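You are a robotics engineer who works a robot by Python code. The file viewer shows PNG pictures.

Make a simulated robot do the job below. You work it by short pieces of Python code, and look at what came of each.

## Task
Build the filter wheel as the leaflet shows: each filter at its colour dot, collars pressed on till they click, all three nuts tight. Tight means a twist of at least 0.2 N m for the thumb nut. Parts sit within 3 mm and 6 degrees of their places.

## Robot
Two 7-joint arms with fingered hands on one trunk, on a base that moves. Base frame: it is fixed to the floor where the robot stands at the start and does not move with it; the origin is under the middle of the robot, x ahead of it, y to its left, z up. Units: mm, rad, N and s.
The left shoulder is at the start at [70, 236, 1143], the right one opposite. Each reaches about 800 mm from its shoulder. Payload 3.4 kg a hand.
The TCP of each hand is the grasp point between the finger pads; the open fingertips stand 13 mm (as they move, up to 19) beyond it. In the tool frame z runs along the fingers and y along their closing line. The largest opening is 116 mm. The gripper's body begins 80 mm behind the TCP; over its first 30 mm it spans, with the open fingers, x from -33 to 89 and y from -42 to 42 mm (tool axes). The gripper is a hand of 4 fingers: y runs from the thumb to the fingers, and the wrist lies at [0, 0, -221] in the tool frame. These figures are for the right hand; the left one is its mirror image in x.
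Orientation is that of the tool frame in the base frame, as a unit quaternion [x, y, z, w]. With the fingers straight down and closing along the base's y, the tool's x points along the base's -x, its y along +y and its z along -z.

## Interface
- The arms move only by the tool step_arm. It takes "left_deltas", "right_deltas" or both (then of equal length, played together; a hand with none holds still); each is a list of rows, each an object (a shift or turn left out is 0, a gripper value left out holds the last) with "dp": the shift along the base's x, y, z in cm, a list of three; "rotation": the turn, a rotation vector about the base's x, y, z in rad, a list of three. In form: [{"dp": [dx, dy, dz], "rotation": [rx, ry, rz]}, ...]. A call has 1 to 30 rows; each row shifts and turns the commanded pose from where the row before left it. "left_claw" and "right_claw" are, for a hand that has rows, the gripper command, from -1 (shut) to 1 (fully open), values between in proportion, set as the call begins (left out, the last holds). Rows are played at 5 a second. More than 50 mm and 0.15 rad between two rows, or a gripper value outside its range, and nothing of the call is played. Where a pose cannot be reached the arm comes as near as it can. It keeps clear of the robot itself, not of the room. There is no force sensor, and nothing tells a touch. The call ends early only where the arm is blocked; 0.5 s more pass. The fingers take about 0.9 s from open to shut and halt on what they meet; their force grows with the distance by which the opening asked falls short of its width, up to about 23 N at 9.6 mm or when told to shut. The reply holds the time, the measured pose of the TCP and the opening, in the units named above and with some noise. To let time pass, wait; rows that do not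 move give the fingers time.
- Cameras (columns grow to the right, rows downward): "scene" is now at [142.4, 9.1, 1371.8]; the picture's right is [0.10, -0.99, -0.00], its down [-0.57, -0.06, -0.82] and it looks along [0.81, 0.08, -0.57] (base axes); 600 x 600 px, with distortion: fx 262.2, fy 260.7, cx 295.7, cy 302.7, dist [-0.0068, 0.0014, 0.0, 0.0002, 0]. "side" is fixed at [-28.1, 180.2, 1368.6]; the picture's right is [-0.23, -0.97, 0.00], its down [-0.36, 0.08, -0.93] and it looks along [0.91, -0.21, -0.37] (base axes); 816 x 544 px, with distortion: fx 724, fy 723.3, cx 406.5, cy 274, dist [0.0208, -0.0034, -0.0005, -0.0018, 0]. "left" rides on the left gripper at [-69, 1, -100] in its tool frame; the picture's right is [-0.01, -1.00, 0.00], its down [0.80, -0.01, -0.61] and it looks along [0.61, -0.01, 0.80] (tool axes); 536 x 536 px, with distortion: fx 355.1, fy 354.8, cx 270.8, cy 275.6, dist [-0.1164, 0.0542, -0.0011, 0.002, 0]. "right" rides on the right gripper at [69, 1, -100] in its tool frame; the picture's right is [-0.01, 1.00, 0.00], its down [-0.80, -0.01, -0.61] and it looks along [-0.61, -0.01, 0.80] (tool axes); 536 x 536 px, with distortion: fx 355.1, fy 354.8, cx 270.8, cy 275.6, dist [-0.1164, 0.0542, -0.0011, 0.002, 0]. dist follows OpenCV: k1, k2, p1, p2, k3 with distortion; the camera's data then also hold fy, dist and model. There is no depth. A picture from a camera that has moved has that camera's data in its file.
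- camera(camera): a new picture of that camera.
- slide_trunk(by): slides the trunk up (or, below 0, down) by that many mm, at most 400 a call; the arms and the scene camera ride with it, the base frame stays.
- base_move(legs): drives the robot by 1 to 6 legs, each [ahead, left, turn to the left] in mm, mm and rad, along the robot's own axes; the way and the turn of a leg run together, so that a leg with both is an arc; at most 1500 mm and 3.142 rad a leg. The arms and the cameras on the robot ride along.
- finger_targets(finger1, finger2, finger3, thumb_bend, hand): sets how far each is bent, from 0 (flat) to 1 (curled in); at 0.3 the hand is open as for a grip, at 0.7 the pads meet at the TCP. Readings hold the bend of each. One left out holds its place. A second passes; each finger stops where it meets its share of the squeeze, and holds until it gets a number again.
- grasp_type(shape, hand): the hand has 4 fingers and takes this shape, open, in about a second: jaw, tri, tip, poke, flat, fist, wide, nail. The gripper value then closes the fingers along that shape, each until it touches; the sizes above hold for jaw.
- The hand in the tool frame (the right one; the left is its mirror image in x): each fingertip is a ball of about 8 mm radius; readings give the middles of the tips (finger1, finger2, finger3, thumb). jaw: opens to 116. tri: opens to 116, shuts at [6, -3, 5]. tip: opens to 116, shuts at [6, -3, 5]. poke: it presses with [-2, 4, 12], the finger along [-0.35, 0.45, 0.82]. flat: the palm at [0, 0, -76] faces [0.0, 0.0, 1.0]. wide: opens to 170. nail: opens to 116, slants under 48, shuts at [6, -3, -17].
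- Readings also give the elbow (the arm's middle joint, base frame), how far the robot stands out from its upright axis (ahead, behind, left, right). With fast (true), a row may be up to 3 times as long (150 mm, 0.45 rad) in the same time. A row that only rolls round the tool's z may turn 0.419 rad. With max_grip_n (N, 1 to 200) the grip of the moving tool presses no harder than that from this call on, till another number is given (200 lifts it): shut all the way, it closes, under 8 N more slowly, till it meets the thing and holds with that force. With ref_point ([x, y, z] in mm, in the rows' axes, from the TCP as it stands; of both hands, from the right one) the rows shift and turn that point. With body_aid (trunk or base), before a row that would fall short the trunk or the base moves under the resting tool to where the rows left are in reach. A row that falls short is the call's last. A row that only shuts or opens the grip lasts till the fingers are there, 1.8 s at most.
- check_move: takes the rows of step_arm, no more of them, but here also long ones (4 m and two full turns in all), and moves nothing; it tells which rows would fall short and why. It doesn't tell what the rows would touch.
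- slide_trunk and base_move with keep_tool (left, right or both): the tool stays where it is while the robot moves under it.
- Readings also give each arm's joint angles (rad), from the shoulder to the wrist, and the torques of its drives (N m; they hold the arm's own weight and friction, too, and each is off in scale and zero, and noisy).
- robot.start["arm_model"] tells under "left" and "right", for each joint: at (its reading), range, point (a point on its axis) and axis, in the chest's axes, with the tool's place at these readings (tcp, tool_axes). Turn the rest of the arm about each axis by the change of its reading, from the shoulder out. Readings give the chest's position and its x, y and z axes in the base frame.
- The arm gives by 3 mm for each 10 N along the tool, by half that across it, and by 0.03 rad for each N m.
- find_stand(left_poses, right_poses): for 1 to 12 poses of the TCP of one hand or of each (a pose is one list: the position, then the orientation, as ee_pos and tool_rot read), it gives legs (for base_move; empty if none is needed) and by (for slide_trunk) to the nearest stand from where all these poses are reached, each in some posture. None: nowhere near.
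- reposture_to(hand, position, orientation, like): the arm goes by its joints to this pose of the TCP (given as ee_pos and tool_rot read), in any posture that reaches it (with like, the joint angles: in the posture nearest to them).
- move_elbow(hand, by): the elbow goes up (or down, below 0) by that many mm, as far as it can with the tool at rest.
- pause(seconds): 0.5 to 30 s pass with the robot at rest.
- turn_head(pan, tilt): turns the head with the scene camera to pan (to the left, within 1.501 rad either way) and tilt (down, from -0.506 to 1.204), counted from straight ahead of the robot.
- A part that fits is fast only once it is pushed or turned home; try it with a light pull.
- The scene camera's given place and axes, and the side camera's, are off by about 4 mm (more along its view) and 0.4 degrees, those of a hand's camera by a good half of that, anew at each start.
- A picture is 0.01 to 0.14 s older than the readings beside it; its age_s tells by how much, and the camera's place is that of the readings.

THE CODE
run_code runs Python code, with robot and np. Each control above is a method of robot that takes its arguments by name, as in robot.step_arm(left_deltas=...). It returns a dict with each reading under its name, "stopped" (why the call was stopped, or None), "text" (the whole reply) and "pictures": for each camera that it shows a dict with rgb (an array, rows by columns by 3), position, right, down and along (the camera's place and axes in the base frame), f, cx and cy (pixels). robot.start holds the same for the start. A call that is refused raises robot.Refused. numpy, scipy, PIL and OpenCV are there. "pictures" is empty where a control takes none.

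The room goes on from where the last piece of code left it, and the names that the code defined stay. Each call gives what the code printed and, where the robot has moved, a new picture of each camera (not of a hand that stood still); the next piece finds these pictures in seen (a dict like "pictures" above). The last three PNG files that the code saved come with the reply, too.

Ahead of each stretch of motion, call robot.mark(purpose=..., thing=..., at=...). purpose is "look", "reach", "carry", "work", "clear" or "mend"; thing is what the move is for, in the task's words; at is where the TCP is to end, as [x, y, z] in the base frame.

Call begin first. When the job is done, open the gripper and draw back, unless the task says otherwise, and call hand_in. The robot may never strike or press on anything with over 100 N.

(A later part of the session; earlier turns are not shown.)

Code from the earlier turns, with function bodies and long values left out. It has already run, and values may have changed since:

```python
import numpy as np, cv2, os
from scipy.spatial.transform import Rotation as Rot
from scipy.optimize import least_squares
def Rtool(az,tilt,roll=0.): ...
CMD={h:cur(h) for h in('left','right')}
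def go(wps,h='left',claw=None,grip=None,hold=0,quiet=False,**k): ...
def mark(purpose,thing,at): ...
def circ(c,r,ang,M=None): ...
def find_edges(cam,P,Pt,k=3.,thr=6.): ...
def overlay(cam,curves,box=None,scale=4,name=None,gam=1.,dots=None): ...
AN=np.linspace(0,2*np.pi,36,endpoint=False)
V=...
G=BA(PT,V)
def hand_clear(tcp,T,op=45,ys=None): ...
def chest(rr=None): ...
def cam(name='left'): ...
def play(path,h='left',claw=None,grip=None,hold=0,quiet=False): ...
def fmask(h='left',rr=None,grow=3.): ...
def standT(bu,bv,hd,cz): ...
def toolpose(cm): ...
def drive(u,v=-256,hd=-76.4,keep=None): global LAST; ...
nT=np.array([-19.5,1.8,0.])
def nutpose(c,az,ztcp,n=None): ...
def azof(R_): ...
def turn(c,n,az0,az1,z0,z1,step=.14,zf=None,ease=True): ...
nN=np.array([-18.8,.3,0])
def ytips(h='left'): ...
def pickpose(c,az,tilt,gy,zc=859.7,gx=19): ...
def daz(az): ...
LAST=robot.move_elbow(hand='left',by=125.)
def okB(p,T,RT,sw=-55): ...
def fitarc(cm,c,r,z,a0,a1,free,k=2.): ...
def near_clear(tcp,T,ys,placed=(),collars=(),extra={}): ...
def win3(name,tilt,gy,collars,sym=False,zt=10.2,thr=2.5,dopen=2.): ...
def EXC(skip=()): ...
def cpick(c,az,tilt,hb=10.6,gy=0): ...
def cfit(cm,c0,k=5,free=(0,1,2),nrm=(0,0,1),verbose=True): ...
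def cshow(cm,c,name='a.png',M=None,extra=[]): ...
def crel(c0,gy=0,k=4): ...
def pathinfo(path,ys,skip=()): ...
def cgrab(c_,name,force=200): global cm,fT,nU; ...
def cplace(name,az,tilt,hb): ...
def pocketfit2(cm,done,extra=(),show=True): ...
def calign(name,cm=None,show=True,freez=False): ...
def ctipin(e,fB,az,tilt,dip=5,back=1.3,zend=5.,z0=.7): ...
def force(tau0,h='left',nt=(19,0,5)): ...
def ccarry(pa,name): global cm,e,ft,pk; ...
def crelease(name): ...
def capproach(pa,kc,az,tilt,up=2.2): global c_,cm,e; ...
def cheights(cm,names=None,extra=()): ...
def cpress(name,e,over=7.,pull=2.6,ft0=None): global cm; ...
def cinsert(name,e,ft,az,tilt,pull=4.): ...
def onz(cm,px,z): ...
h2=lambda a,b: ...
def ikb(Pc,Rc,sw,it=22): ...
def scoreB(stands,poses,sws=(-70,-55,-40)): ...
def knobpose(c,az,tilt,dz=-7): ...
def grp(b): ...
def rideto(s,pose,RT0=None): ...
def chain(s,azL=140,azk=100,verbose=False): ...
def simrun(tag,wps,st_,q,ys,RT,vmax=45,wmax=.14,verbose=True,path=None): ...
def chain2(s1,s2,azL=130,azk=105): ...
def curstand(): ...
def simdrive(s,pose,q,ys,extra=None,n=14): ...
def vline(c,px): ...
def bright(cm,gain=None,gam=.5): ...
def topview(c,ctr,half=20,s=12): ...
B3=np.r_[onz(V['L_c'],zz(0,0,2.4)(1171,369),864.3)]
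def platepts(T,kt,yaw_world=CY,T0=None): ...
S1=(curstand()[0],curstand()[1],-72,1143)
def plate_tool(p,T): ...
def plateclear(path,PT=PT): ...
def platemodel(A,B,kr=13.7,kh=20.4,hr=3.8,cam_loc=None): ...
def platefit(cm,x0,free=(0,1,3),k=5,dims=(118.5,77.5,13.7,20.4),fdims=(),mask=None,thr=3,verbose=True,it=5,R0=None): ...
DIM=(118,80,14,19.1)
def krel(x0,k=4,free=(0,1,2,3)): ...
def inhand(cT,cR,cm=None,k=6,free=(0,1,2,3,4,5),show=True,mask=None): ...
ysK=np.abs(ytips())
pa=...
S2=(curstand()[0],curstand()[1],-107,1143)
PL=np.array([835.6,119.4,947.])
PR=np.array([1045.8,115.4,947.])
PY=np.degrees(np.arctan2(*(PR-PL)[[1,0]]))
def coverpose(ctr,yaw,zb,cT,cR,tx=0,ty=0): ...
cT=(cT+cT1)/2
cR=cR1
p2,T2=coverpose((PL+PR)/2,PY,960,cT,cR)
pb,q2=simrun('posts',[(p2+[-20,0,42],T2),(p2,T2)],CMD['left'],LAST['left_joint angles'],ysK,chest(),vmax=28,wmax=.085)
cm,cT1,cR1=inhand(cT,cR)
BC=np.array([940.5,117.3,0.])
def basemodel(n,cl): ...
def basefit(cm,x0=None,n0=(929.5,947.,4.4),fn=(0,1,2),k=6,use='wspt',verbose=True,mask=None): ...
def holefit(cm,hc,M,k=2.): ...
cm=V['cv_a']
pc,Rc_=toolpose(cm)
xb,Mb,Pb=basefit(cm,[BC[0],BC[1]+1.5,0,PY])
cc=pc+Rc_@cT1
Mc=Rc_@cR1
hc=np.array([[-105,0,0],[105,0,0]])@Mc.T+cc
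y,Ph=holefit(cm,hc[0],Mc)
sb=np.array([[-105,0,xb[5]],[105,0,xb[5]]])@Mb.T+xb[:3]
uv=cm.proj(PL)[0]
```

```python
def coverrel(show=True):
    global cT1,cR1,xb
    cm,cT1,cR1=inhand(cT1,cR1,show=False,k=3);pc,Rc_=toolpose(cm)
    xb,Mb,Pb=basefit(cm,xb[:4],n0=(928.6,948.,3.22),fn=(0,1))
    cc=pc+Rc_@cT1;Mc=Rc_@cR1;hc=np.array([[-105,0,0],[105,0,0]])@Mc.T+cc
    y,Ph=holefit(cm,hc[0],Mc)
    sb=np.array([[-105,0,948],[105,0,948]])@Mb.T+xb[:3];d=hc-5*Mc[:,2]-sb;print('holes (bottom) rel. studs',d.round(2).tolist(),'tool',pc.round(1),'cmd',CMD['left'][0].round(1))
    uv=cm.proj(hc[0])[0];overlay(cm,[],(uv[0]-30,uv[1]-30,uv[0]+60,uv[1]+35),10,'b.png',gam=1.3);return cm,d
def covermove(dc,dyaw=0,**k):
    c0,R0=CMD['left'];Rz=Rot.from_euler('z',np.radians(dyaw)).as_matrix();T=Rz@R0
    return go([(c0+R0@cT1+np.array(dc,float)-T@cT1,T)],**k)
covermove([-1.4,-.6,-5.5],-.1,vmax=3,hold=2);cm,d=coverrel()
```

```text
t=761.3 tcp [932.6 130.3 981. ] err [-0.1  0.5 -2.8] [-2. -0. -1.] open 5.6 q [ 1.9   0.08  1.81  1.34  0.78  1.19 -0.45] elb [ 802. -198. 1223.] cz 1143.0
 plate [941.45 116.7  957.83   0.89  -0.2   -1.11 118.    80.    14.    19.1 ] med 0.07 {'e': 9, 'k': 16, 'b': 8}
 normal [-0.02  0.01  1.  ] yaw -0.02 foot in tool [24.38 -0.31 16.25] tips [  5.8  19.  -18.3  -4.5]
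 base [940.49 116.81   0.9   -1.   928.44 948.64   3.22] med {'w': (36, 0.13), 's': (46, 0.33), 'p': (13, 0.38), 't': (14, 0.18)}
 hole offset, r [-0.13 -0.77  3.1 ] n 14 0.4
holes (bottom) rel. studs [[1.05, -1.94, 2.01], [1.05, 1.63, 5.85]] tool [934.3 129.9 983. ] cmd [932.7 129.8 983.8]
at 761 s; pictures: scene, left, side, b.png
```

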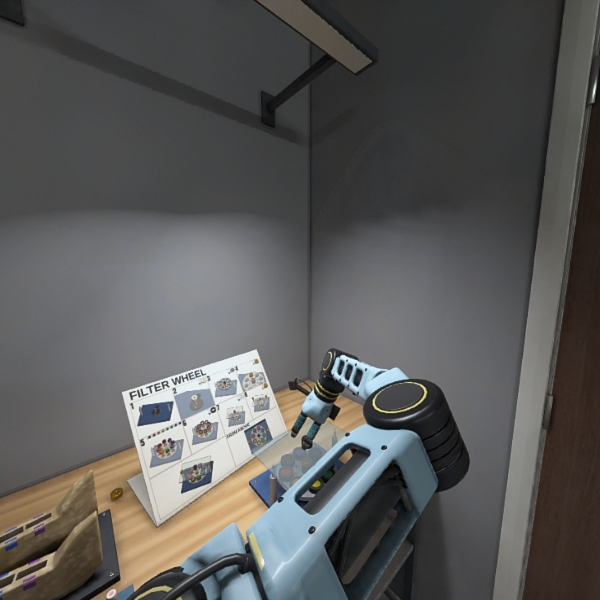

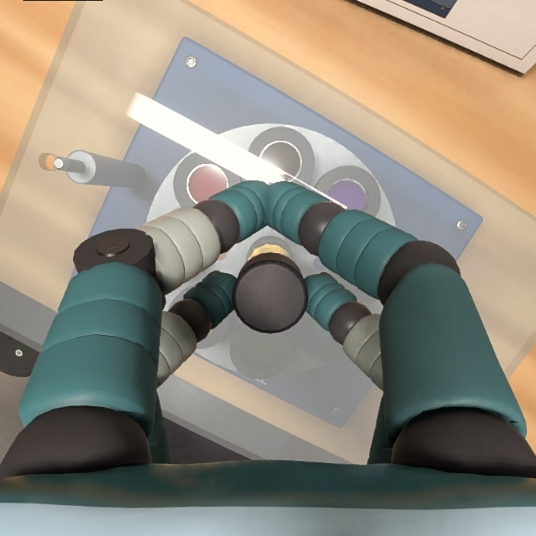

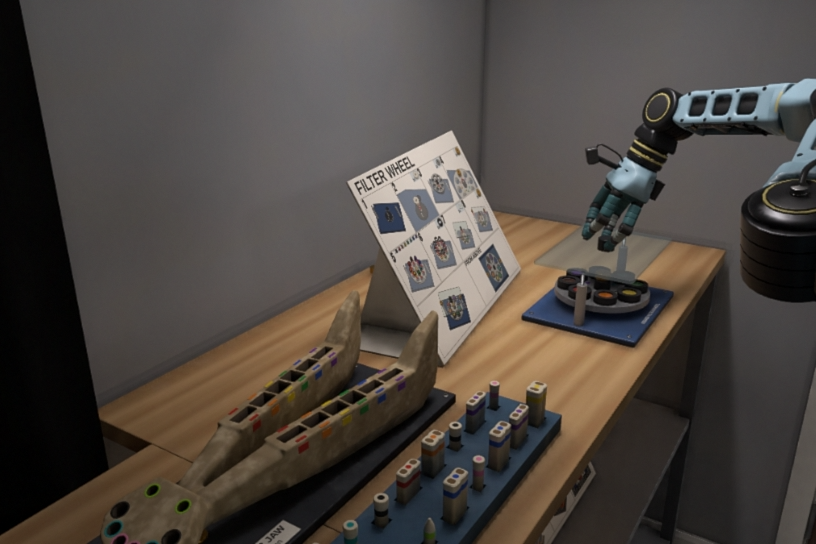

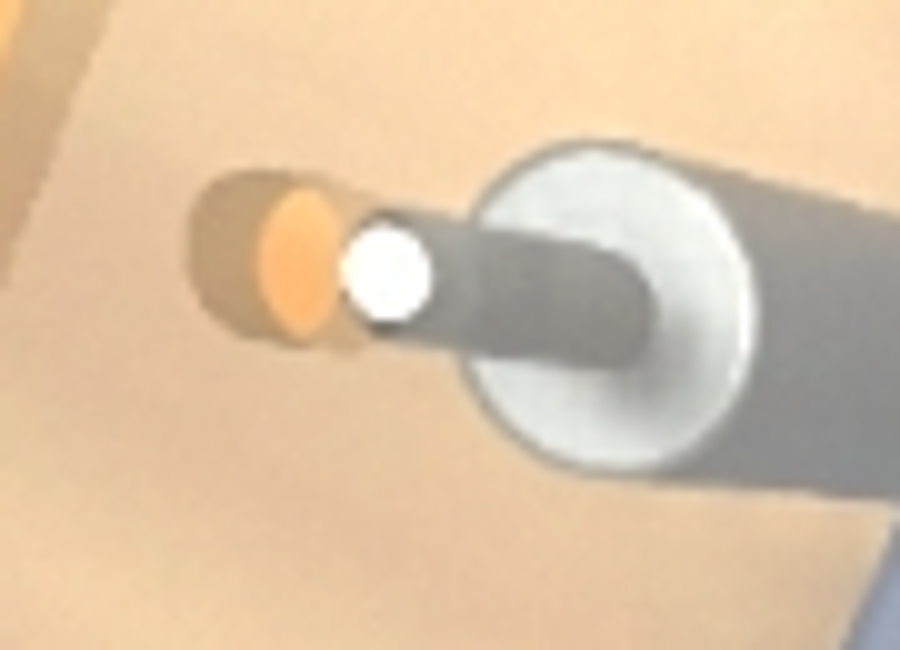

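```python
V['cv_b']=cm
def platemodel(A,B,kr=13.7,kh=20.4,hr=3.5,cam_loc=None):
    L0=[];L1=[];tag=[]
    for sg in (1,-1):
        xs=np.linspace(-A+10,A-10,36);L0+=[(x,sg*B,0) for x in xs];L1+=[(x+.5,sg*B,0) for x in xs];tag+=['e']*36
        ys=np.linspace(-B+10,B-10,24);L0+=[(sg*A,y,0) for y in ys];L1+=[(sg*A,y+.5,0) for y in ys];tag+=['e']*24
    a0=np.arctan2(cam_loc[1],cam_loc[0])
    an=a0+np.pi+np.linspace(-1.35,1.35,20);L0+=list(circ([0,0,kh],kr,an));L1+=list(circ([0,0,kh],kr,an+.01));tag+=['k']*20
    an=a0+np.linspace(-.6,.6,8);L0+=list(circ([0,0,0],kr,an));L1+=list(circ([0,0,0],kr,an+.01));tag+=['b']*8
    a0=np.arctan2(cam_loc[1],cam_loc[0]+105);an=a0+np.pi+np.linspace(-1.3,1.3,12);L0+=list(circ([-105,0,0],hr,an));L1+=list(circ([-105,0,0],hr,an+.01));tag+=['h']*12
    return np.array(L0,float),np.array(L1,float),np.array(tag)
def inhand(cT,cR,cm=None,k=3,free=(0,1,2,3,4,5),show=True,mask=None):
    cm=cm or cam('left');pc,Rc_=toolpose(cm);R0=Rc_@cR
    x,M,P=platefit(cm,np.r_[pc+Rc_@cT,0,0,0],dims=DIM,free=free,k=k,R0=R0,verbose=False,mask=mask);x,M,P=platefit(cm,x[:6],dims=DIM,free=free,k=2,R0=R0,mask=mask)
    print(' normal',np.degrees(M[:2,2]).round(2),'yaw',np.degrees(np.arctan2(M[1,0],M[0,0])).round(2),'foot in tool',(Rc_.T@(x[:3]-pc)).round(2),'tips',ytips())
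    if show: overlay(cm,[P],(0,0,536,460),2,'a.png',gam=1.2)
    return cm,Rc_.T@(x[:3]-pc),Rc_.T@M
def coverrel(cm=None):
    global cT1,cR1,xb
    cm,cT1,cR1=inhand(cT1,cR1,cm=cm,k=3);pc,Rc_=toolpose(cm)
    xb,Mb,Pb=basefit(cm,xb[:4],n0=(928.6,948.,3.22),fn=(0,1))
    cc=pc+Rc_@cT1;Mc=Rc_@cR1;hc=np.array([[-105,0,0],[105,0,0]])@Mc.T+cc
    sb=np.array([[-105,0,xb[5]],[105,0,xb[5]]])@Mb.T+xb[:3];d=hc-5*Mc[:,2]-sb;print('holes (bottom) rel. studs',d.round(2).tolist(),'tool',pc.round(1),'cmd',CMD['left'][0].round(1))
    uv=cm.proj(hc[0])[0];overlay(cm,[circ(hc[0],3.5,AN[::2],Mc),circ(hc[0]-5*Mc[:,2],3.5,AN[::2],Mc)],(uv[0]-30,uv[1]-30,uv[0]+60,uv[1]+35),10,'b.png',gam=1.3);return cm,d
cT1,cR1=cT,cR
for k in ('cv_a','cv_b'): cm,d=coverrel(V[k])
```

```text
plate [942.19 120.76 963.24   0.43  -0.01   0.03 118.    80.    14.    19.1 ] med 0.09 {'e': 50, 'k': 15, 'b': 6}
 normal [0.06 0.04] yaw -0.79 foot in tool [23.43 -0.16 15.47] tips [  5.8  19.  -18.3  -4.5]
 base [939.84 119.1    1.08  -0.95 928.19 948.54   3.22] med {'w': (43, 0.14), 's': (42, 0.25), 'p': (13, 0.31), 't': (14, 0.23)}
holes (bottom) rel. studs [[2.34, 1.35, 8.74], [2.35, 1.95, 8.51]] tool [935.4 133.5 987.3] cmd [932.7 129.8 983.8]
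 plate [941.06 117.06 958.84   0.01  -0.04   0.02 118.    80.    14.    19.1 ] med 0.12 {'e': 48, 'k': 16, 'b': 8}
 normal [0.06 0.06] yaw -0.87 foot in tool [23.49 -0.13 15.55] tips [  5.8  19.  -18.3  -4.5]
 base [940.49 116.81   0.9   -1.   928.44 948.64   3.22] med {'w': (36, 0.13), 's': (46, 0.33), 'p': (13, 0.38), 't': (14, 0.18)}
holes (bottom) rel. studs [[0.56, 0.02, 4.41], [0.57, 0.48, 4.2]] tool [934.3 129.9 983. ] cmd [932.7 129.8 983.8]
at 761 s; pictures: a.png, b.png
```

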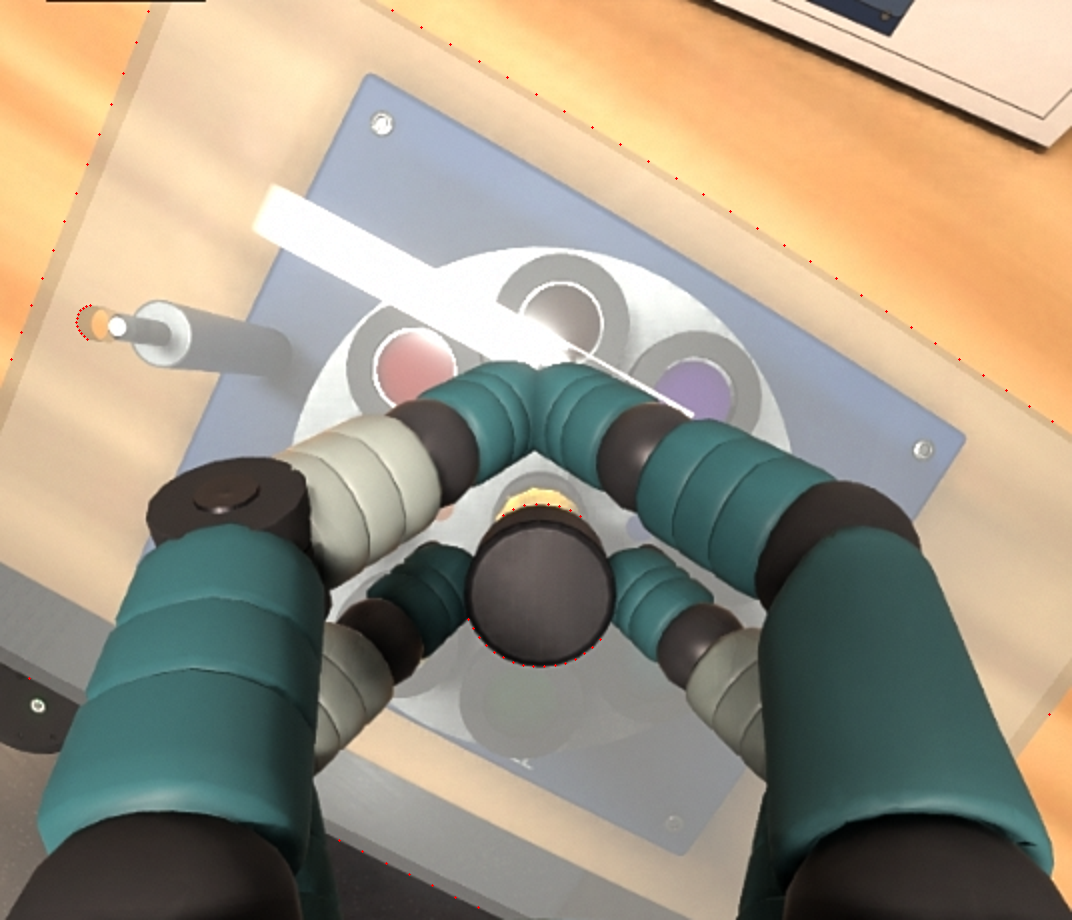

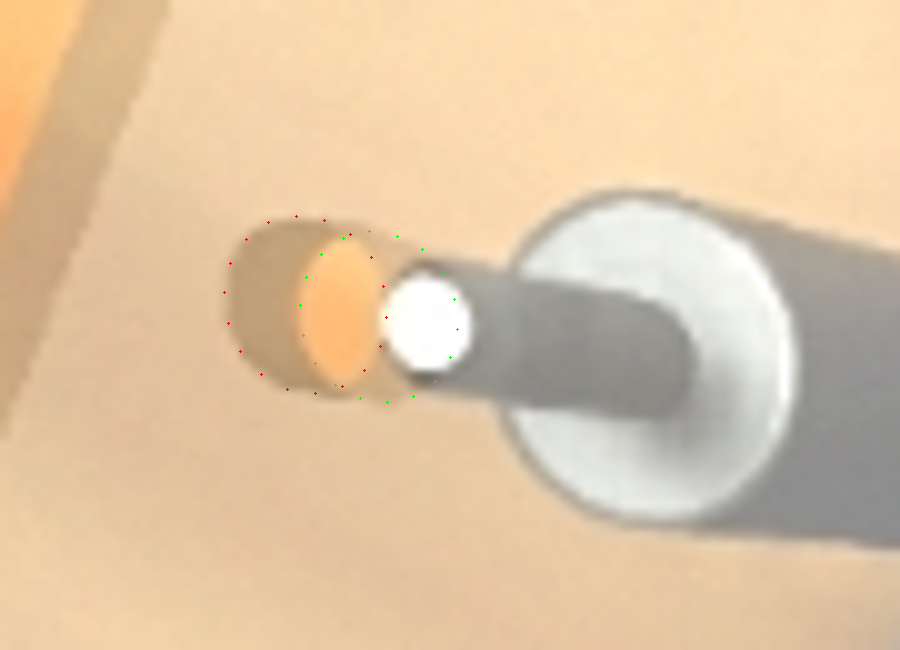

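```python
import inspect
print(CMD)
cm,d=coverrel()
print(d)
```

```text
{'left': (array([932.65, 129.79, 983.85]), array([[ 0.42, -0.88, -0.21],
       [-0.8 , -0.47,  0.38],
       [-0.43,  0.01, -0.9 ]])), 'right': (array([ 566.54, -693.6 , 1105.3 ]), array([[-0.96,  0.28, -0.  ],
       [ 0.28,  0.96,  0.  ],
       [ 0.  ,  0.  , -1.  ]]))}
 plate [941.07 117.09 958.91   0.     0.04  -0.   118.    80.    14.    19.1 ] med 0.09 {'e': 48, 'k': 16, 'b': 8}
 normal [0.06 0.02] yaw -0.87 foot in tool [23.45 -0.15 15.49] tips [  5.8  19.  -18.3  -4.5]
 base [940.51 116.81   0.8   -1.   928.54 948.83   3.22] med {'w': (37, 0.12), 's': (43, 0.24), 'p': (14, 0.39), 't': (14, 0.21)}
holes (bottom) rel. studs [[0.55, 0.02, 4.38], [0.55, 0.53, 4.17]] tool [934.3 129.9 983. ] cmd [932.7 129.8 983.8]
[[0.55 0.02 4.38]
 [0.55 0.53 4.17]]
at 761 s; pictures: a.png, b.png
```

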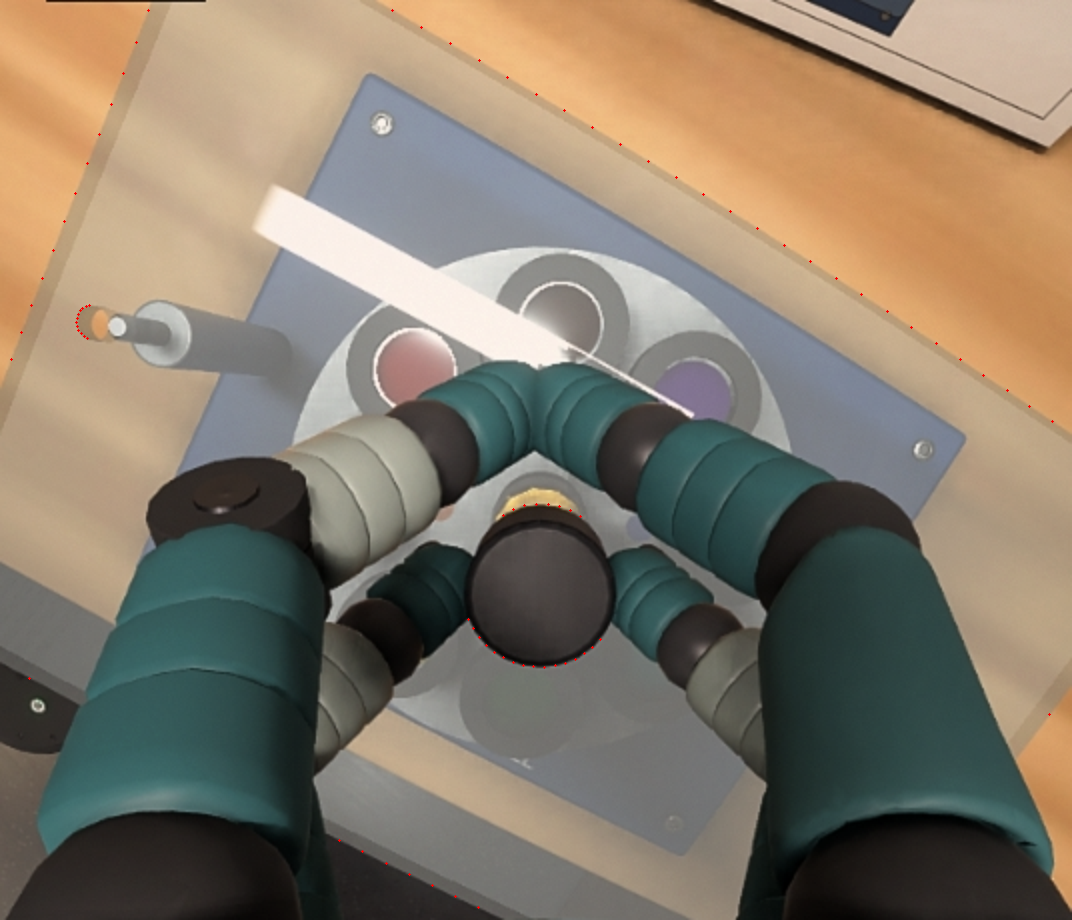

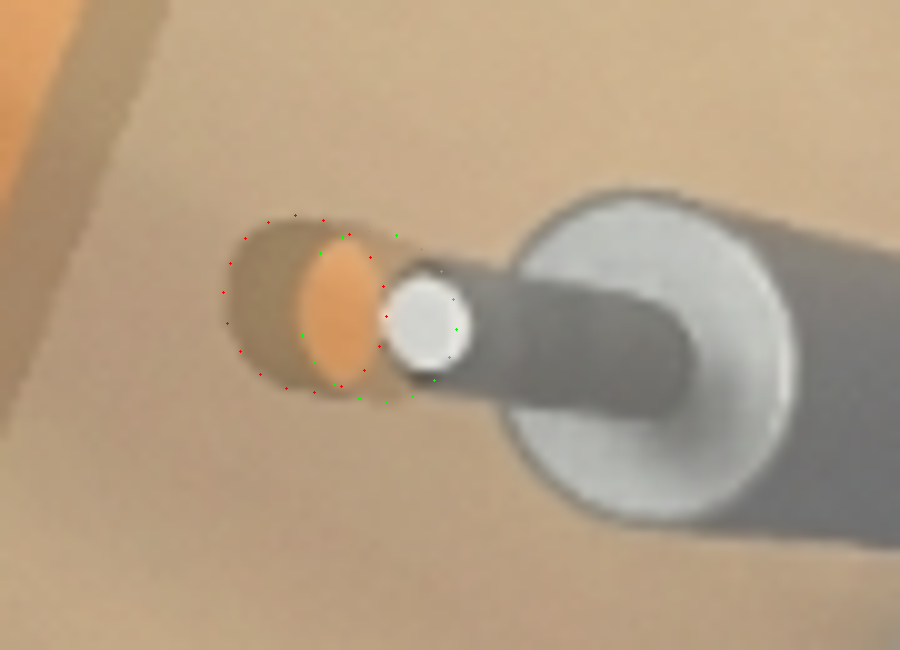

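```python
tau0=np.array(LAST['left_joint torques'])
mark('carry','clear cover',(932.3,129.6,960))
covermove([-0.45,-0.25,-9.5],-0.13,vmax=3,hold=1)
print(force(tau0))
cm,d=coverrel()
```

```text
t=762.8 tcp [932.  131.2 972.5] err [-0.3  1.7 -1.8] [-2. -0.  1.] open 5.6 q [ 1.88  0.08  1.82  1.35  0.8   1.17 -0.45] elb [ 805. -200. 1220.] cz 1143.0
(array([-0.2, -0. ,  0.4]), array([ 0.23, -0.45, -0.23,  0.47,  0.04, -0.04,  0.02]))
 plate [939.18 117.55 948.15   0.02  -0.04  -0.06 118.    80.    14.    19.1 ] med 0.09 {'e': 48, 'k': 16, 'b': 8}
 normal [-0.03  0.12] yaw -0.88 foot in tool [23.45 -0.12 15.49] tips [  5.8  19.  -18.3  -4.5]
 base [939.46 117.64  -0.11  -1.04 928.86 948.78   3.22] med {'w': (37, 0.14), 's': (45, 0.32), 'p': (14, 0.38), 't': (14, 0.12)}
holes (bottom) rel. studs [[-0.28, -0.4, -5.57], [-0.27, 0.21, -5.47]] tool [932.4 130.4 972.2] cmd [932.2 129.6 974.3]
at 763 s; pictures: scene, left, side, a.png, b.png
```

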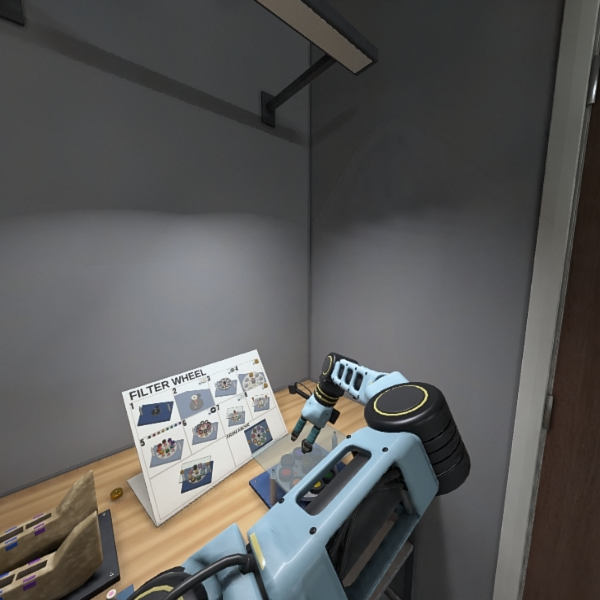

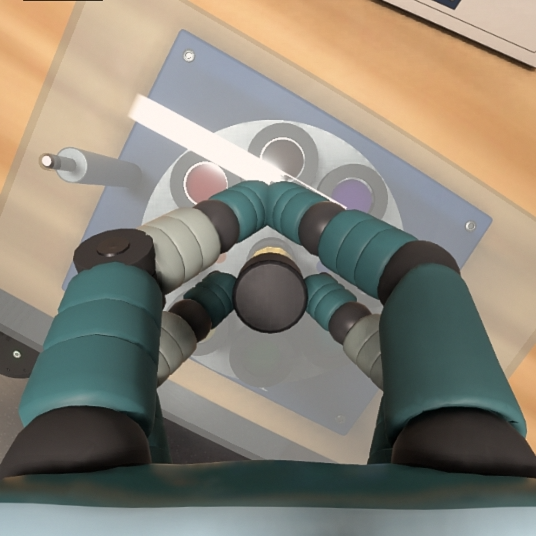

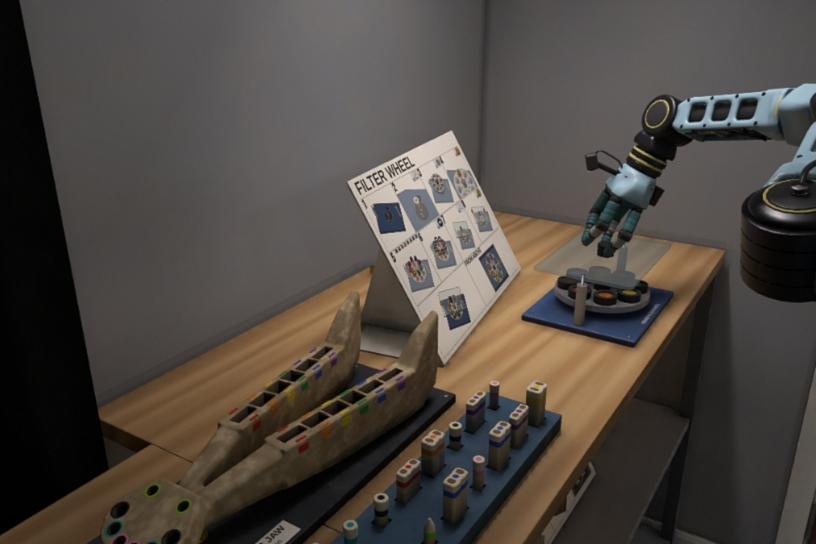

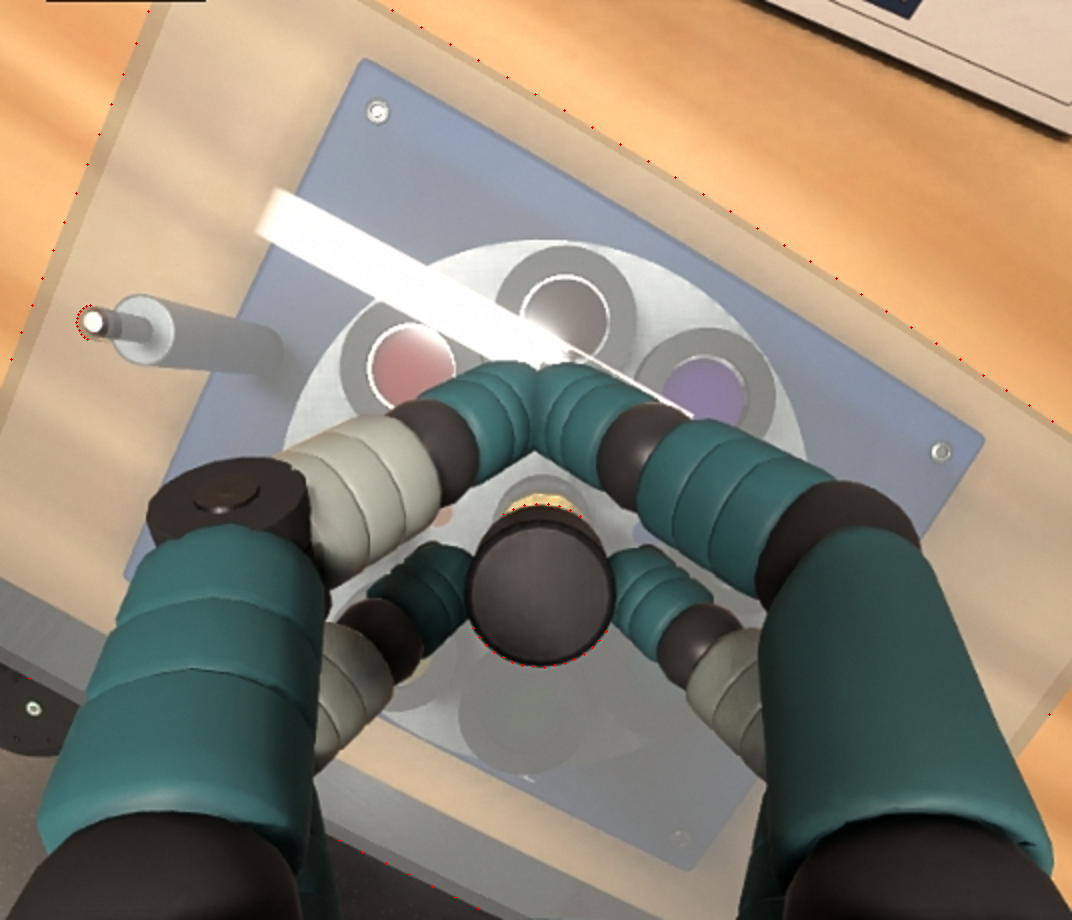

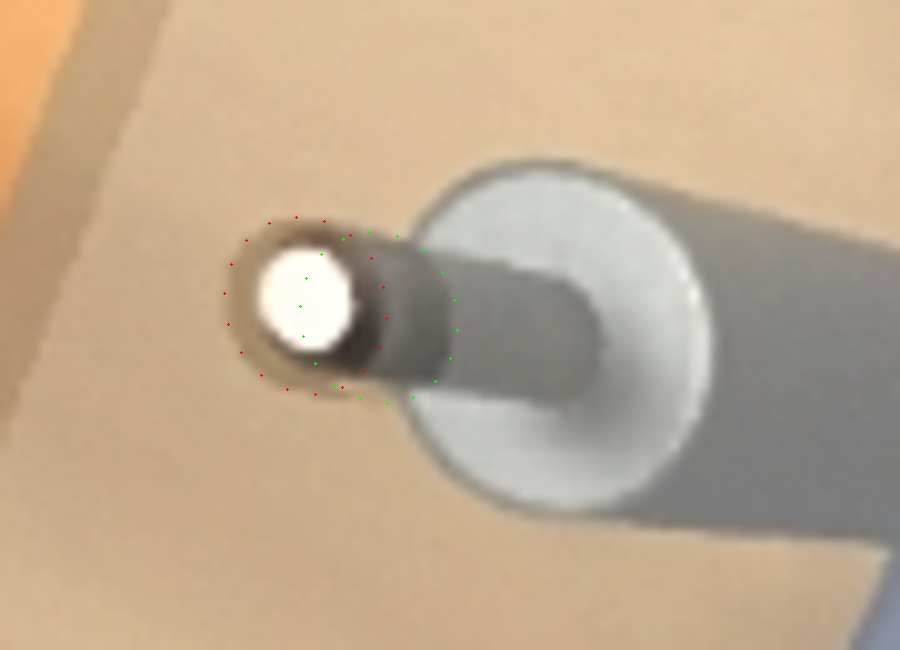

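```python
covermove([0.1,0.05,-14.8],0.0,vmax=4,hold=1)
print(force(tau0))
cm,d=coverrel()
```

```text
t=764.3 tcp [933.9 129.9 960.5] err [1.5 0.3 1. ] [-2. -2.  1.] open 5.6 q [ 1.86  0.08  1.84  1.35  0.81  1.15 -0.44] elb [ 807. -205. 1210.] cz 1143.1
(array([-0.5, -0.3, -3. ]), array([-0.79,  1.06,  1.04,  0.38,  0.22,  0.29,  0.02]))
 plate [941.76 116.71 936.09  -0.08  -0.09   0.05 118.    80.    14.    19.1 ] med 0.11 {'e': 48, 'k': 15, 'b': 8}
 normal [0.   0.07] yaw -0.81 foot in tool [23.34 -0.17 15.32] tips [  5.8  19.  -18.3  -4.5]
 base [941.13 117.37  -0.02  -0.85 929.52 948.89   3.22] med {'w': (41, 0.18), 's': (43, 0.24), 'p': (13, 0.49), 't': (14, 0.27)}
holes (bottom) rel. studs [[0.63, -0.75, -17.79], [0.64, -0.57, -17.79]] tool [934.9 129.4 960. ] cmd [932.3 129.6 959.5]
at 764 s; pictures: scene, left, side, a.png, b.png
```

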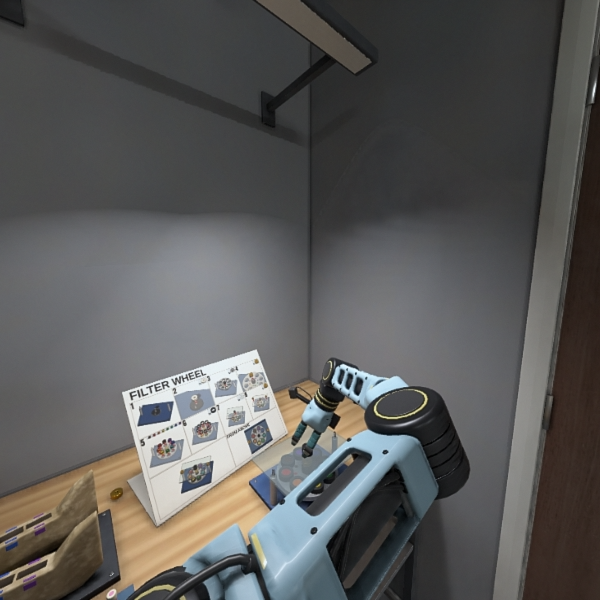

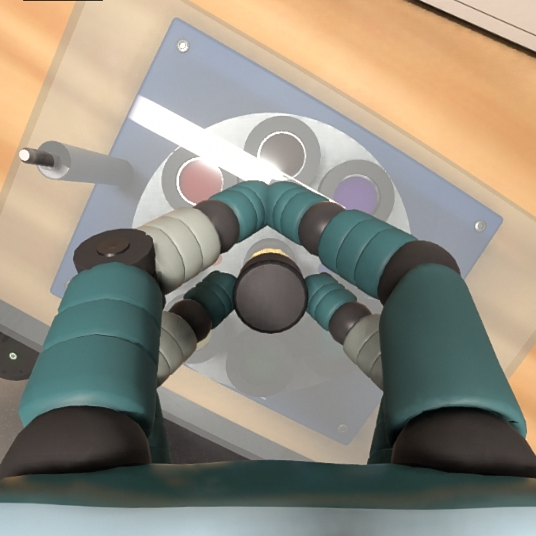

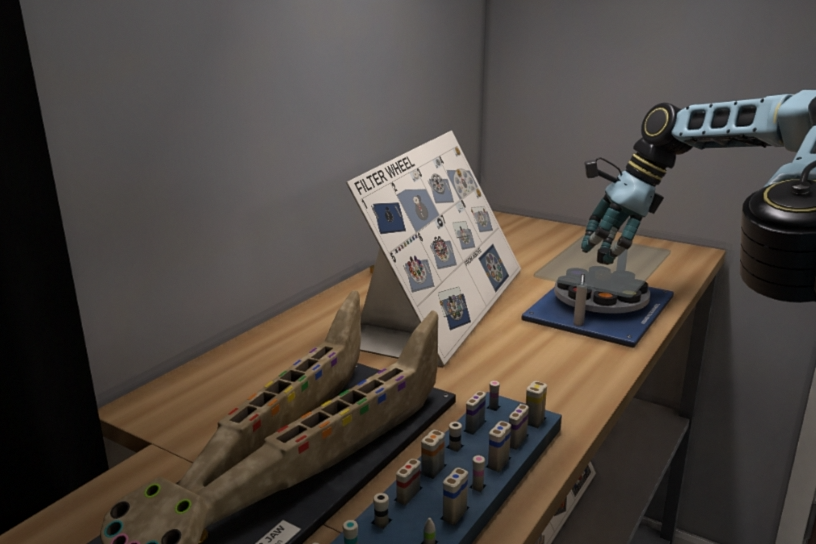

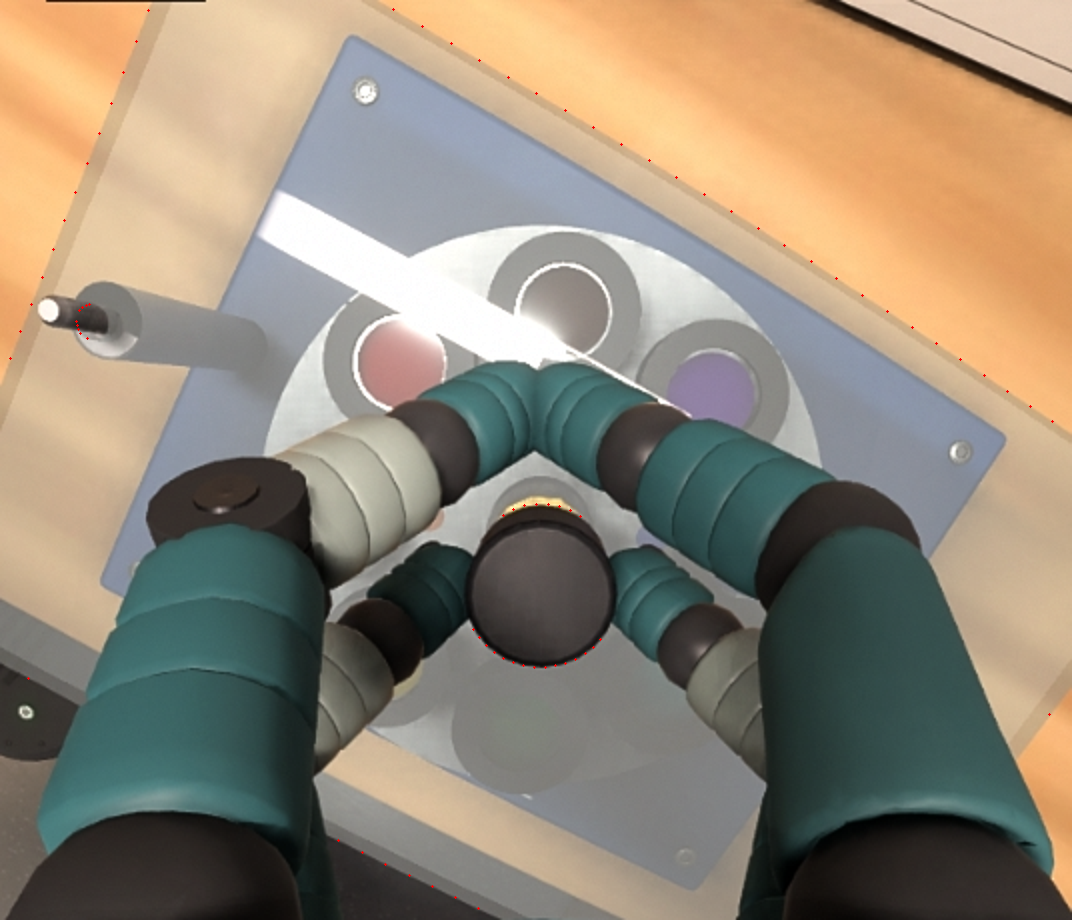

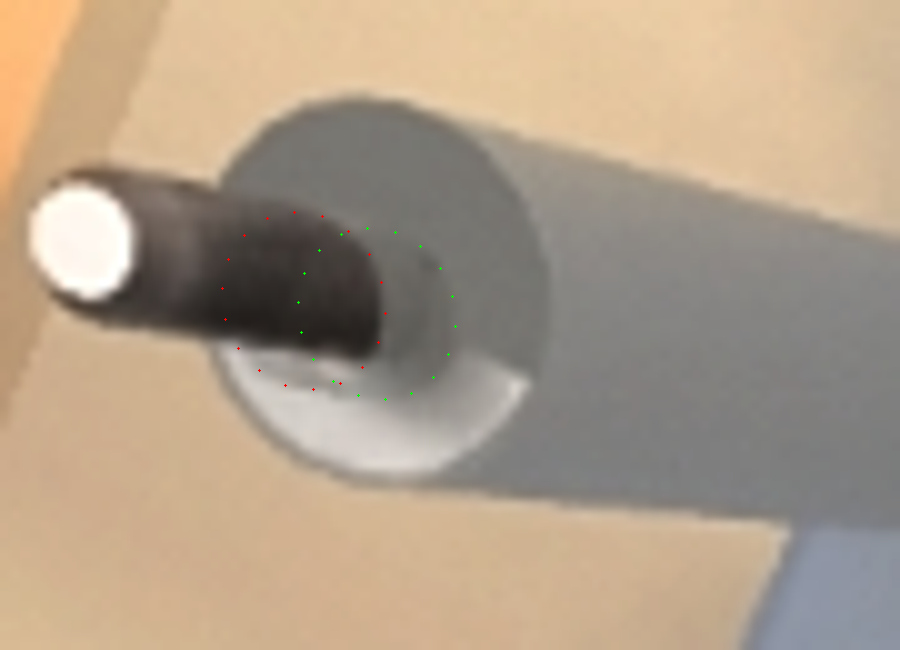

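```python
print(S1,S2,B3,G['brass2'],PL,PR,curstand())
```

```text
(np.float64(407.24456039045964), np.float64(-376.74339812713544), -72, 1143) (np.float64(404.638512593154), np.float64(-382.6169417660436), -107, 1143) [561.1 395.9 864.3] [875.5 540.2 864.5] [835.6 119.4 947. ] [1045.8  115.4  947. ] (np.float64(409.92958745278906), np.float64(-375.60733929302575), np.float64(-106.66485031510274), 1143.1)
at 764 s; pictures: none, as the robot has not moved
```

```python
import types
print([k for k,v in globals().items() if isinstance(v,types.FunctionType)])
print({k:v for k,v in LAST.items() if k not in('text','pictures')})
print(nT, nN if 'nN' in globals() else None)
```

```text
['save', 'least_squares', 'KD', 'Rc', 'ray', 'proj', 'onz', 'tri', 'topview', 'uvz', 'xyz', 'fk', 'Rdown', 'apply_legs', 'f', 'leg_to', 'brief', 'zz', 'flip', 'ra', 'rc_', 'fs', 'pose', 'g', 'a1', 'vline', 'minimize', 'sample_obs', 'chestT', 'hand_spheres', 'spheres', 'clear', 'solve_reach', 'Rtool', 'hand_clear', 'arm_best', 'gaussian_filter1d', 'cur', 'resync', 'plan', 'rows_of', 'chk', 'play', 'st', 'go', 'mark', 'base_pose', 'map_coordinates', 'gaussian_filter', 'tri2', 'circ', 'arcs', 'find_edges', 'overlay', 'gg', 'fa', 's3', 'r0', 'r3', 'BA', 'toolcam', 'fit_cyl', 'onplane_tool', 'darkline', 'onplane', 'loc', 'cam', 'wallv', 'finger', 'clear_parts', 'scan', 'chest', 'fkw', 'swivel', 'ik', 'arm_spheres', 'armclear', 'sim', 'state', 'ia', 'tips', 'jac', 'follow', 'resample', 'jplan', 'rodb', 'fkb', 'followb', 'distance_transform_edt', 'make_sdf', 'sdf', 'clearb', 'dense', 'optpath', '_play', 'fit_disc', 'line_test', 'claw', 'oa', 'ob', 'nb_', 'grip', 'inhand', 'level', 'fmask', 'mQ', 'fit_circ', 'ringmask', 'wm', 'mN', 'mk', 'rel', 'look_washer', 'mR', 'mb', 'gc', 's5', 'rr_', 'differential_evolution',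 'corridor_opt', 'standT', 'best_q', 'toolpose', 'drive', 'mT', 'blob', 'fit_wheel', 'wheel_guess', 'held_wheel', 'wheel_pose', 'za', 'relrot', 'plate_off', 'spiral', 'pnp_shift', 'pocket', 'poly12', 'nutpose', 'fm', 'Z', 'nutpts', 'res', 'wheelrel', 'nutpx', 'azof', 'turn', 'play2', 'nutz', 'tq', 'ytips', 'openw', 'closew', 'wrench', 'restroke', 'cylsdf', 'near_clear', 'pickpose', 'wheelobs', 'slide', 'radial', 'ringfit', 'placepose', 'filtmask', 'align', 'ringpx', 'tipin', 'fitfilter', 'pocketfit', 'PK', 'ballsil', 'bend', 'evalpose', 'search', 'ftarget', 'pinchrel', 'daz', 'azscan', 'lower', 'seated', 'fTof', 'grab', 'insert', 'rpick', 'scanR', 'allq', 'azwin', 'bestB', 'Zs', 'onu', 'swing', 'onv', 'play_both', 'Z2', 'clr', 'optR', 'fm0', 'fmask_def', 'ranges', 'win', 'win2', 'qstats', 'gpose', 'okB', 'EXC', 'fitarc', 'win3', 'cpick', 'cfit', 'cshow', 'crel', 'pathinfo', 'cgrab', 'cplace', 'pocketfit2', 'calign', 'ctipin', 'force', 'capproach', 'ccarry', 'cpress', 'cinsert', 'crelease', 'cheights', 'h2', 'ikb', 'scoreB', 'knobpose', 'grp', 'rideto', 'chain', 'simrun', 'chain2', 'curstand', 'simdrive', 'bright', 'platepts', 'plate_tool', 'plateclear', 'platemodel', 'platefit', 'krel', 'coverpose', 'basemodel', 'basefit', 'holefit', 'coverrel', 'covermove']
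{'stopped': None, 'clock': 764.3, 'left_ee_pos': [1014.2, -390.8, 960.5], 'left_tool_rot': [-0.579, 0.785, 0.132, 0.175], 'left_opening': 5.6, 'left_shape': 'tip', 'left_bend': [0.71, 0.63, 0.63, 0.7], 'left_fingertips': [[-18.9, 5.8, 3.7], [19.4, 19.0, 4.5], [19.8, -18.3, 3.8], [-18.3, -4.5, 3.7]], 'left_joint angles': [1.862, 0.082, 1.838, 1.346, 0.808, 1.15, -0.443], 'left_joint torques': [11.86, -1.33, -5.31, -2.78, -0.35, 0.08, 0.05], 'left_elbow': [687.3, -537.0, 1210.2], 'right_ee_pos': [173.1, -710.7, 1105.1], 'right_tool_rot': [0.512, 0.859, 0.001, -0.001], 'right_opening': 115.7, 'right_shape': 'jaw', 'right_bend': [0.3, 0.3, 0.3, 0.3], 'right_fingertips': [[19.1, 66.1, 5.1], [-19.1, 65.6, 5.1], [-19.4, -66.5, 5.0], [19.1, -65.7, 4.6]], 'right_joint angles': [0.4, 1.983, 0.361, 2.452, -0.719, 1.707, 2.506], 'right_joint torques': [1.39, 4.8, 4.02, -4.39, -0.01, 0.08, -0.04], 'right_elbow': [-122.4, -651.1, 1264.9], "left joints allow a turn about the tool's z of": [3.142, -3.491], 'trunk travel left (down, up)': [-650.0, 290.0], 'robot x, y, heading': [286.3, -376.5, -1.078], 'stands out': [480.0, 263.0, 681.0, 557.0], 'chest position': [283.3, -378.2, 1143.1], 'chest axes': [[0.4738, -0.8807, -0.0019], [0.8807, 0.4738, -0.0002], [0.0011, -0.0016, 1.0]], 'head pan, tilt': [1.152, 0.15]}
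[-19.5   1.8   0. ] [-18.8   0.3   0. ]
at 764 s; pictures: none, as the robot has not moved
```

```python
pk=pickpose(B3,8,20,0,860.5)
pl=pickpose(PL,8,20,0,950)
ups=[nutpose(PL,a,952,nN) for a in (340,260,180,100,20)]
stands=[(u,v,hd,1143) for u in (370,410,450,490) for v in (-376,-340) for hd in (-107,-102,-97,-92,-87,-82)]
jm,q=scoreB(stands,[pk,pl]+ups)
for s,j in zip(stands,jm):
    if j.max(1).min()>0.02: print(s,j.max(1).round(2))
print('cur',scoreB([curstand()],[pk,pl]+ups)[0][0].round(2))
```

```text
(370, -376, -87, 1143) [0.12 0.18 0.03 0.34 0.31 0.27 0.29]
(370, -376, -82, 1143) [0.09 0.23 0.09 0.28 0.26 0.21 0.23]
(370, -340, -87, 1143) [0.24 0.2  0.05 0.27 0.24 0.22 0.24]
(370, -340, -82, 1143) [0.21 0.14 0.12 0.21 0.18 0.16 0.18]
(450, -376, -107, 1143) [0.2  0.12 0.4  0.64 0.63 0.56 0.23]
(450, -376, -102, 1143) [0.26 0.06 0.33 0.59 0.54 0.47 0.3 ]
(450, -340, -107, 1143) [0.4  0.11 0.38 0.57 0.52 0.45 0.26]
(450, -340, -102, 1143) [0.42 0.04 0.31 0.48 0.43 0.36 0.33]
(490, -376, -107, 1143) [0.15 0.25 0.48 0.58 0.56 0.45 0.1 ]
(490, -376, -102, 1143) [0.27 0.19 0.46 0.58 0.52 0.46 0.17]
(490, -376, -97, 1143) [0.33 0.12 0.33 0.49 0.44 0.38 0.24]
(490, -376, -92, 1143) [0.35 0.06 0.25 0.41 0.36 0.3  0.31]
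(490, -340, -102, 1143) [0.47 0.18 0.36 0.47 0.41 0.35 0.19]
(490, -340, -97, 1143) [0.49 0.11 0.25 0.38 0.33 0.27 0.27]
(490, -340, -92, 1143) [0.49 0.03 0.15 0.3  0.26 0.19 0.22]
cur [[ 0.11 -1.38 -1.33]
 [-0.02 -0.01 -0.05]
 [ 0.26  0.19  0.06]
 [ 0.61  0.64  0.67]
 [ 0.55  0.58  0.63]
 [ 0.47  0.51  0.58]
 [ 0.16  0.24  0.36]]
at 764 s; pictures: none, as the robot has not moved
```

```python
def Rz_(a): return Rot.from_euler('z',np.radians(a)).as_matrix()
def chainN(s,azp=8,tp=20,verbose=True):
    RT0=chest();q=np.array(LAST['left_joint angles']);p0,R0_=CMD['left'];ys=[23]*4
    w1=[(p0+[-4,-8,35],R0_),(np.array([830,130,1040.]),Rtool(160,12)),(np.array([720,160,1045.]),Rtool(215,5))]
    pa,q=simrun('lift',w1,CMD['left'],q,ys,RT0,verbose=verbose)
    pe=rideto(s,pa[-1],RT0);RT=standT(*s)
    if verbose: print('  after drive',pe[0].round(),round(azof(pe[1])))
    p,T=pickpose(B3,azp,tp,0,860.5)
    w2=[(np.array([560,190,1075.]),Rtool(285,5)),(np.array([455,290,1060.]),Rtool(345,10)),(np.array([470,370,1030.]),Rtool(azp,tp)),(p+[-50,10,100],T),(p+[-10,0,30],T),(p,T)]
    pa2,q=simrun('to nut',w2,pe,q,ys,RT,verbose=verbose)
    if verbose: print([round(hand_clear(a,b,ys=ys)['obs']) for a,b in pa2])
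    pl,Tl=pickpose(PL,azp-15,tp,0,975)
    w3=[(p+[-10,0,30],T),(p+[-50,10,100],T),(np.array([470,370,1030.]),T),(np.array([470,280,1045.]),T),(np.array([600,160,1045.]),Tl),(pl+[-20,0,30],Tl),(pl,Tl)]
    pa3,q=simrun('to post',w3,pa2[-1],q,ys,RT,verbose=verbose)
    if verbose: print([round(hand_clear(a,b,ys=ys)['obs']) for a,b in pa3])
    pa4,q=simrun('upright',[nutpose(PL,340,955,nN)],pa3[-1],q,ys,RT,verbose=verbose)
    for k in range(2):
        pa5,q=simrun('turn',None,None,q,ys,RT,path=turn(PL,nN,340,10,955,955),verbose=verbose)
        pa5,q=simrun('back',None,None,q,ys,RT,path=turn(PL,nN,10,340,955,955),verbose=verbose)
for s in [(490,-350,-102,1143),(460,-350,-104,1143),(490,-340,-98,1143)]:
    print(s);chainN(s)
```

```text
(490, -350, -102, 1143)
lift n 17 jm 0.45(q2) err 0.1 arm 185 hand 57 dq 0.07 [2.13 0.31 1.39 1.75 0.97 1.51 0.4 ] [ 775. -128. 1281.] sw -65
  after drive [ 760.  212. 1045.] -140
to nut n 27 jm 0.03(q1) err 26.3 arm -37 hand 2 dq 1.92 [2.19 1.49 1.28 0.96 1.64 1.51 2.59] [ 655.  137. 1147.] sw -72
[98, 99, 101, 104, 108, 111, 111, 96, 83, 76, 73, 72, 73, 73, 73, 76, 77, 75, 69, 62, 51, 32, 23, 2, 4, 9, 9]
to post n 20 jm 0.00(q3) err 346.8 arm 35 hand 2 dq 1.96 [1.73 0.02 1.45 2.2  1.67 1.76 2.61] [ 878. -157. 1190.] sw -84
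[9, 9, 4, 2, 23, 32, 49, 58, 62, 45, 41, 55, 82, 117, 137, 107, 79, 61, 35, 24]
upright n 6 jm 0.25(q6) err 0.1 arm 183 hand 13 dq 0.05 [ 1.55 -0.02  1.45  2.11  1.52  1.68  2.48] [ 880. -167. 1143.] sw -94
turn n 44 jm 0.04(q7) err 3.3 arm 182 hand 10 dq 0.34 [ 2.46  0.04  1.89  2.14  0.84  0.91 -2.96] [ 790. -133. 1349.] sw -36
back n 44 jm 0.04(q7) err 0.0 arm 182 hand 10 dq 0.14 [ 1.74 -0.03  1.54  2.11  1.41  1.51  2.5 ] [ 876. -170. 1191.] sw -82
turn n 44 jm 0.03(q7) err 0.0 arm 182 hand 10 dq 0.14 [ 2.45  0.04  1.89  2.14  0.85  0.92 -2.97] [ 792. -134. 1347.] sw -37
back n 44 jm 0.03(q7) err 0.0 arm 182 hand 10 dq 0.14 [ 1.74 -0.03  1.54  2.11  1.41  1.51  2.5 ] [ 876. -170. 1190.] sw -82
(460, -350, -104, 1143)
lift n 17 jm 0.45(q2) err 0.1 arm 185 hand 57 dq 0.07 [2.13 0.31 1.39 1.75 0.97 1.51 0.4 ] [ 775. -128. 1281.] sw -65
  after drive [ 749.  202. 1045.] -142
to nut n 27 jm 0.01(q1) err 22.0 arm 38 hand 2 dq 1.0 [2.2  1.48 1.28 0.96 1.64 1.49 2.63] [ 644.  131. 1148.] sw -72
[105, 105, 107, 109, 112, 114, 110, 96, 84, 77, 74, 72, 73, 72, 72, 75, 78, 76, 69, 63, 51, 33, 24, 2, 4, 9, 9]
to post n 20 jm 0.00(q3) err 246.1 arm 38 hand 2 dq 1.44 [1.67 0.05 1.44 2.13 1.73 1.79 2.69] [ 857. -163. 1175.] sw -88
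[9, 9, 4, 2, 23, 32, 49, 58, 62, 45, 41, 55, 82, 117, 137, 107, 79, 61, 35, 24]
upright n 6 jm 0.22(q6) err 0.1 arm 182 hand 13 dq 0.05 [1.5  0.03 1.43 2.03 1.56 1.73 2.55] [ 858. -169. 1129.] sw -97
turn n 44 jm 0.04(q7) err 32.2 arm 181 hand 10 dq 0.41 [ 2.34  0.05  1.85  2.07  0.94  1.   -2.96] [ 790. -146. 1327.] sw -43
back n 44 jm 0.04(q7) err 0.0 arm 182 hand 10 dq 0.14 [1.71 0.01 1.53 2.03 1.43 1.54 2.57] [ 855. -174. 1184.] sw -84
turn n 44 jm 0.03(q7) err 0.0 arm 182 hand 10 dq 0.14 [ 2.33  0.05  1.85  2.07  0.95  1.01 -2.97] [ 791. -147. 1325.] sw -44
back n 44 jm 0.03(q7) err 0.0 arm 182 hand 10 dq 0.14 [1.71 0.01 1.53 2.03 1.43 1.54 2.57] [ 855. -174. 1183.] sw -84
(490, -340, -98, 1143)
lift n 17 jm 0.45(q2) err 0.1 arm 185 hand 57 dq 0.07 [2.13 0.31 1.39 1.75 0.97 1.51 0.4 ] [ 775. -128. 1281.] sw -65
  after drive [ 720.  239. 1045.] -136
to nut n 26 jm 0.06(q1) err 0.5 arm 38 hand 2 dq 0.25 [2.66 1.28 1.16 1.13 1.32 1.31 2.54] [ 644.  149. 1197.] sw -50
[70, 73, 78, 86, 93, 99, 95, 83, 77, 74, 72, 72, 72, 72, 75, 78, 76, 70, 63, 52, 34, 24, 2, 4, 9, 9]
to post n 20 jm 0.08(q6) err 0.8 arm 38 hand 2 dq 0.24 [ 1.79 -0.14  1.5   2.22  1.64  1.68  2.66] [ 855. -164. 1206.] sw -80
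[9, 9, 4, 2, 23, 32, 49, 58, 62, 45, 41, 55, 82, 117, 137, 107, 79, 61, 35, 24]
upright n 6 jm 0.23(q2) err 0.1 arm 183 hand 13 dq 0.05 [ 1.63 -0.17  1.5   2.13  1.47  1.61  2.55] [ 860. -173. 1163.] sw -89
turn n 44 jm 0.04(q7) err 1.7 arm 182 hand 10 dq 0.29 [ 2.37 -0.09  1.95  2.16  0.94  0.98 -2.96] [ 789. -143. 1334.] sw -42
back n 44 jm 0.04(q7) err 0.0 arm 182 hand 10 dq 0.14 [ 1.74 -0.18  1.56  2.13  1.41  1.52  2.56] [ 857. -174. 1190.] sw -82
turn n 44 jm 0.04(q7) err 0.0 arm 182 hand 10 dq 0.14 [ 2.36 -0.1   1.95  2.16  0.95  0.98 -2.97] [ 790. -144. 1332.] sw -43
back n 44 jm 0.04(q7) err 0.0 arm 182 hand 10 dq 0.14 [ 1.74 -0.18  1.56  2.13  1.41  1.52  2.56] [ 857. -174. 1190.] sw -82
at 764 s; pictures: none, as the robot has not moved
```

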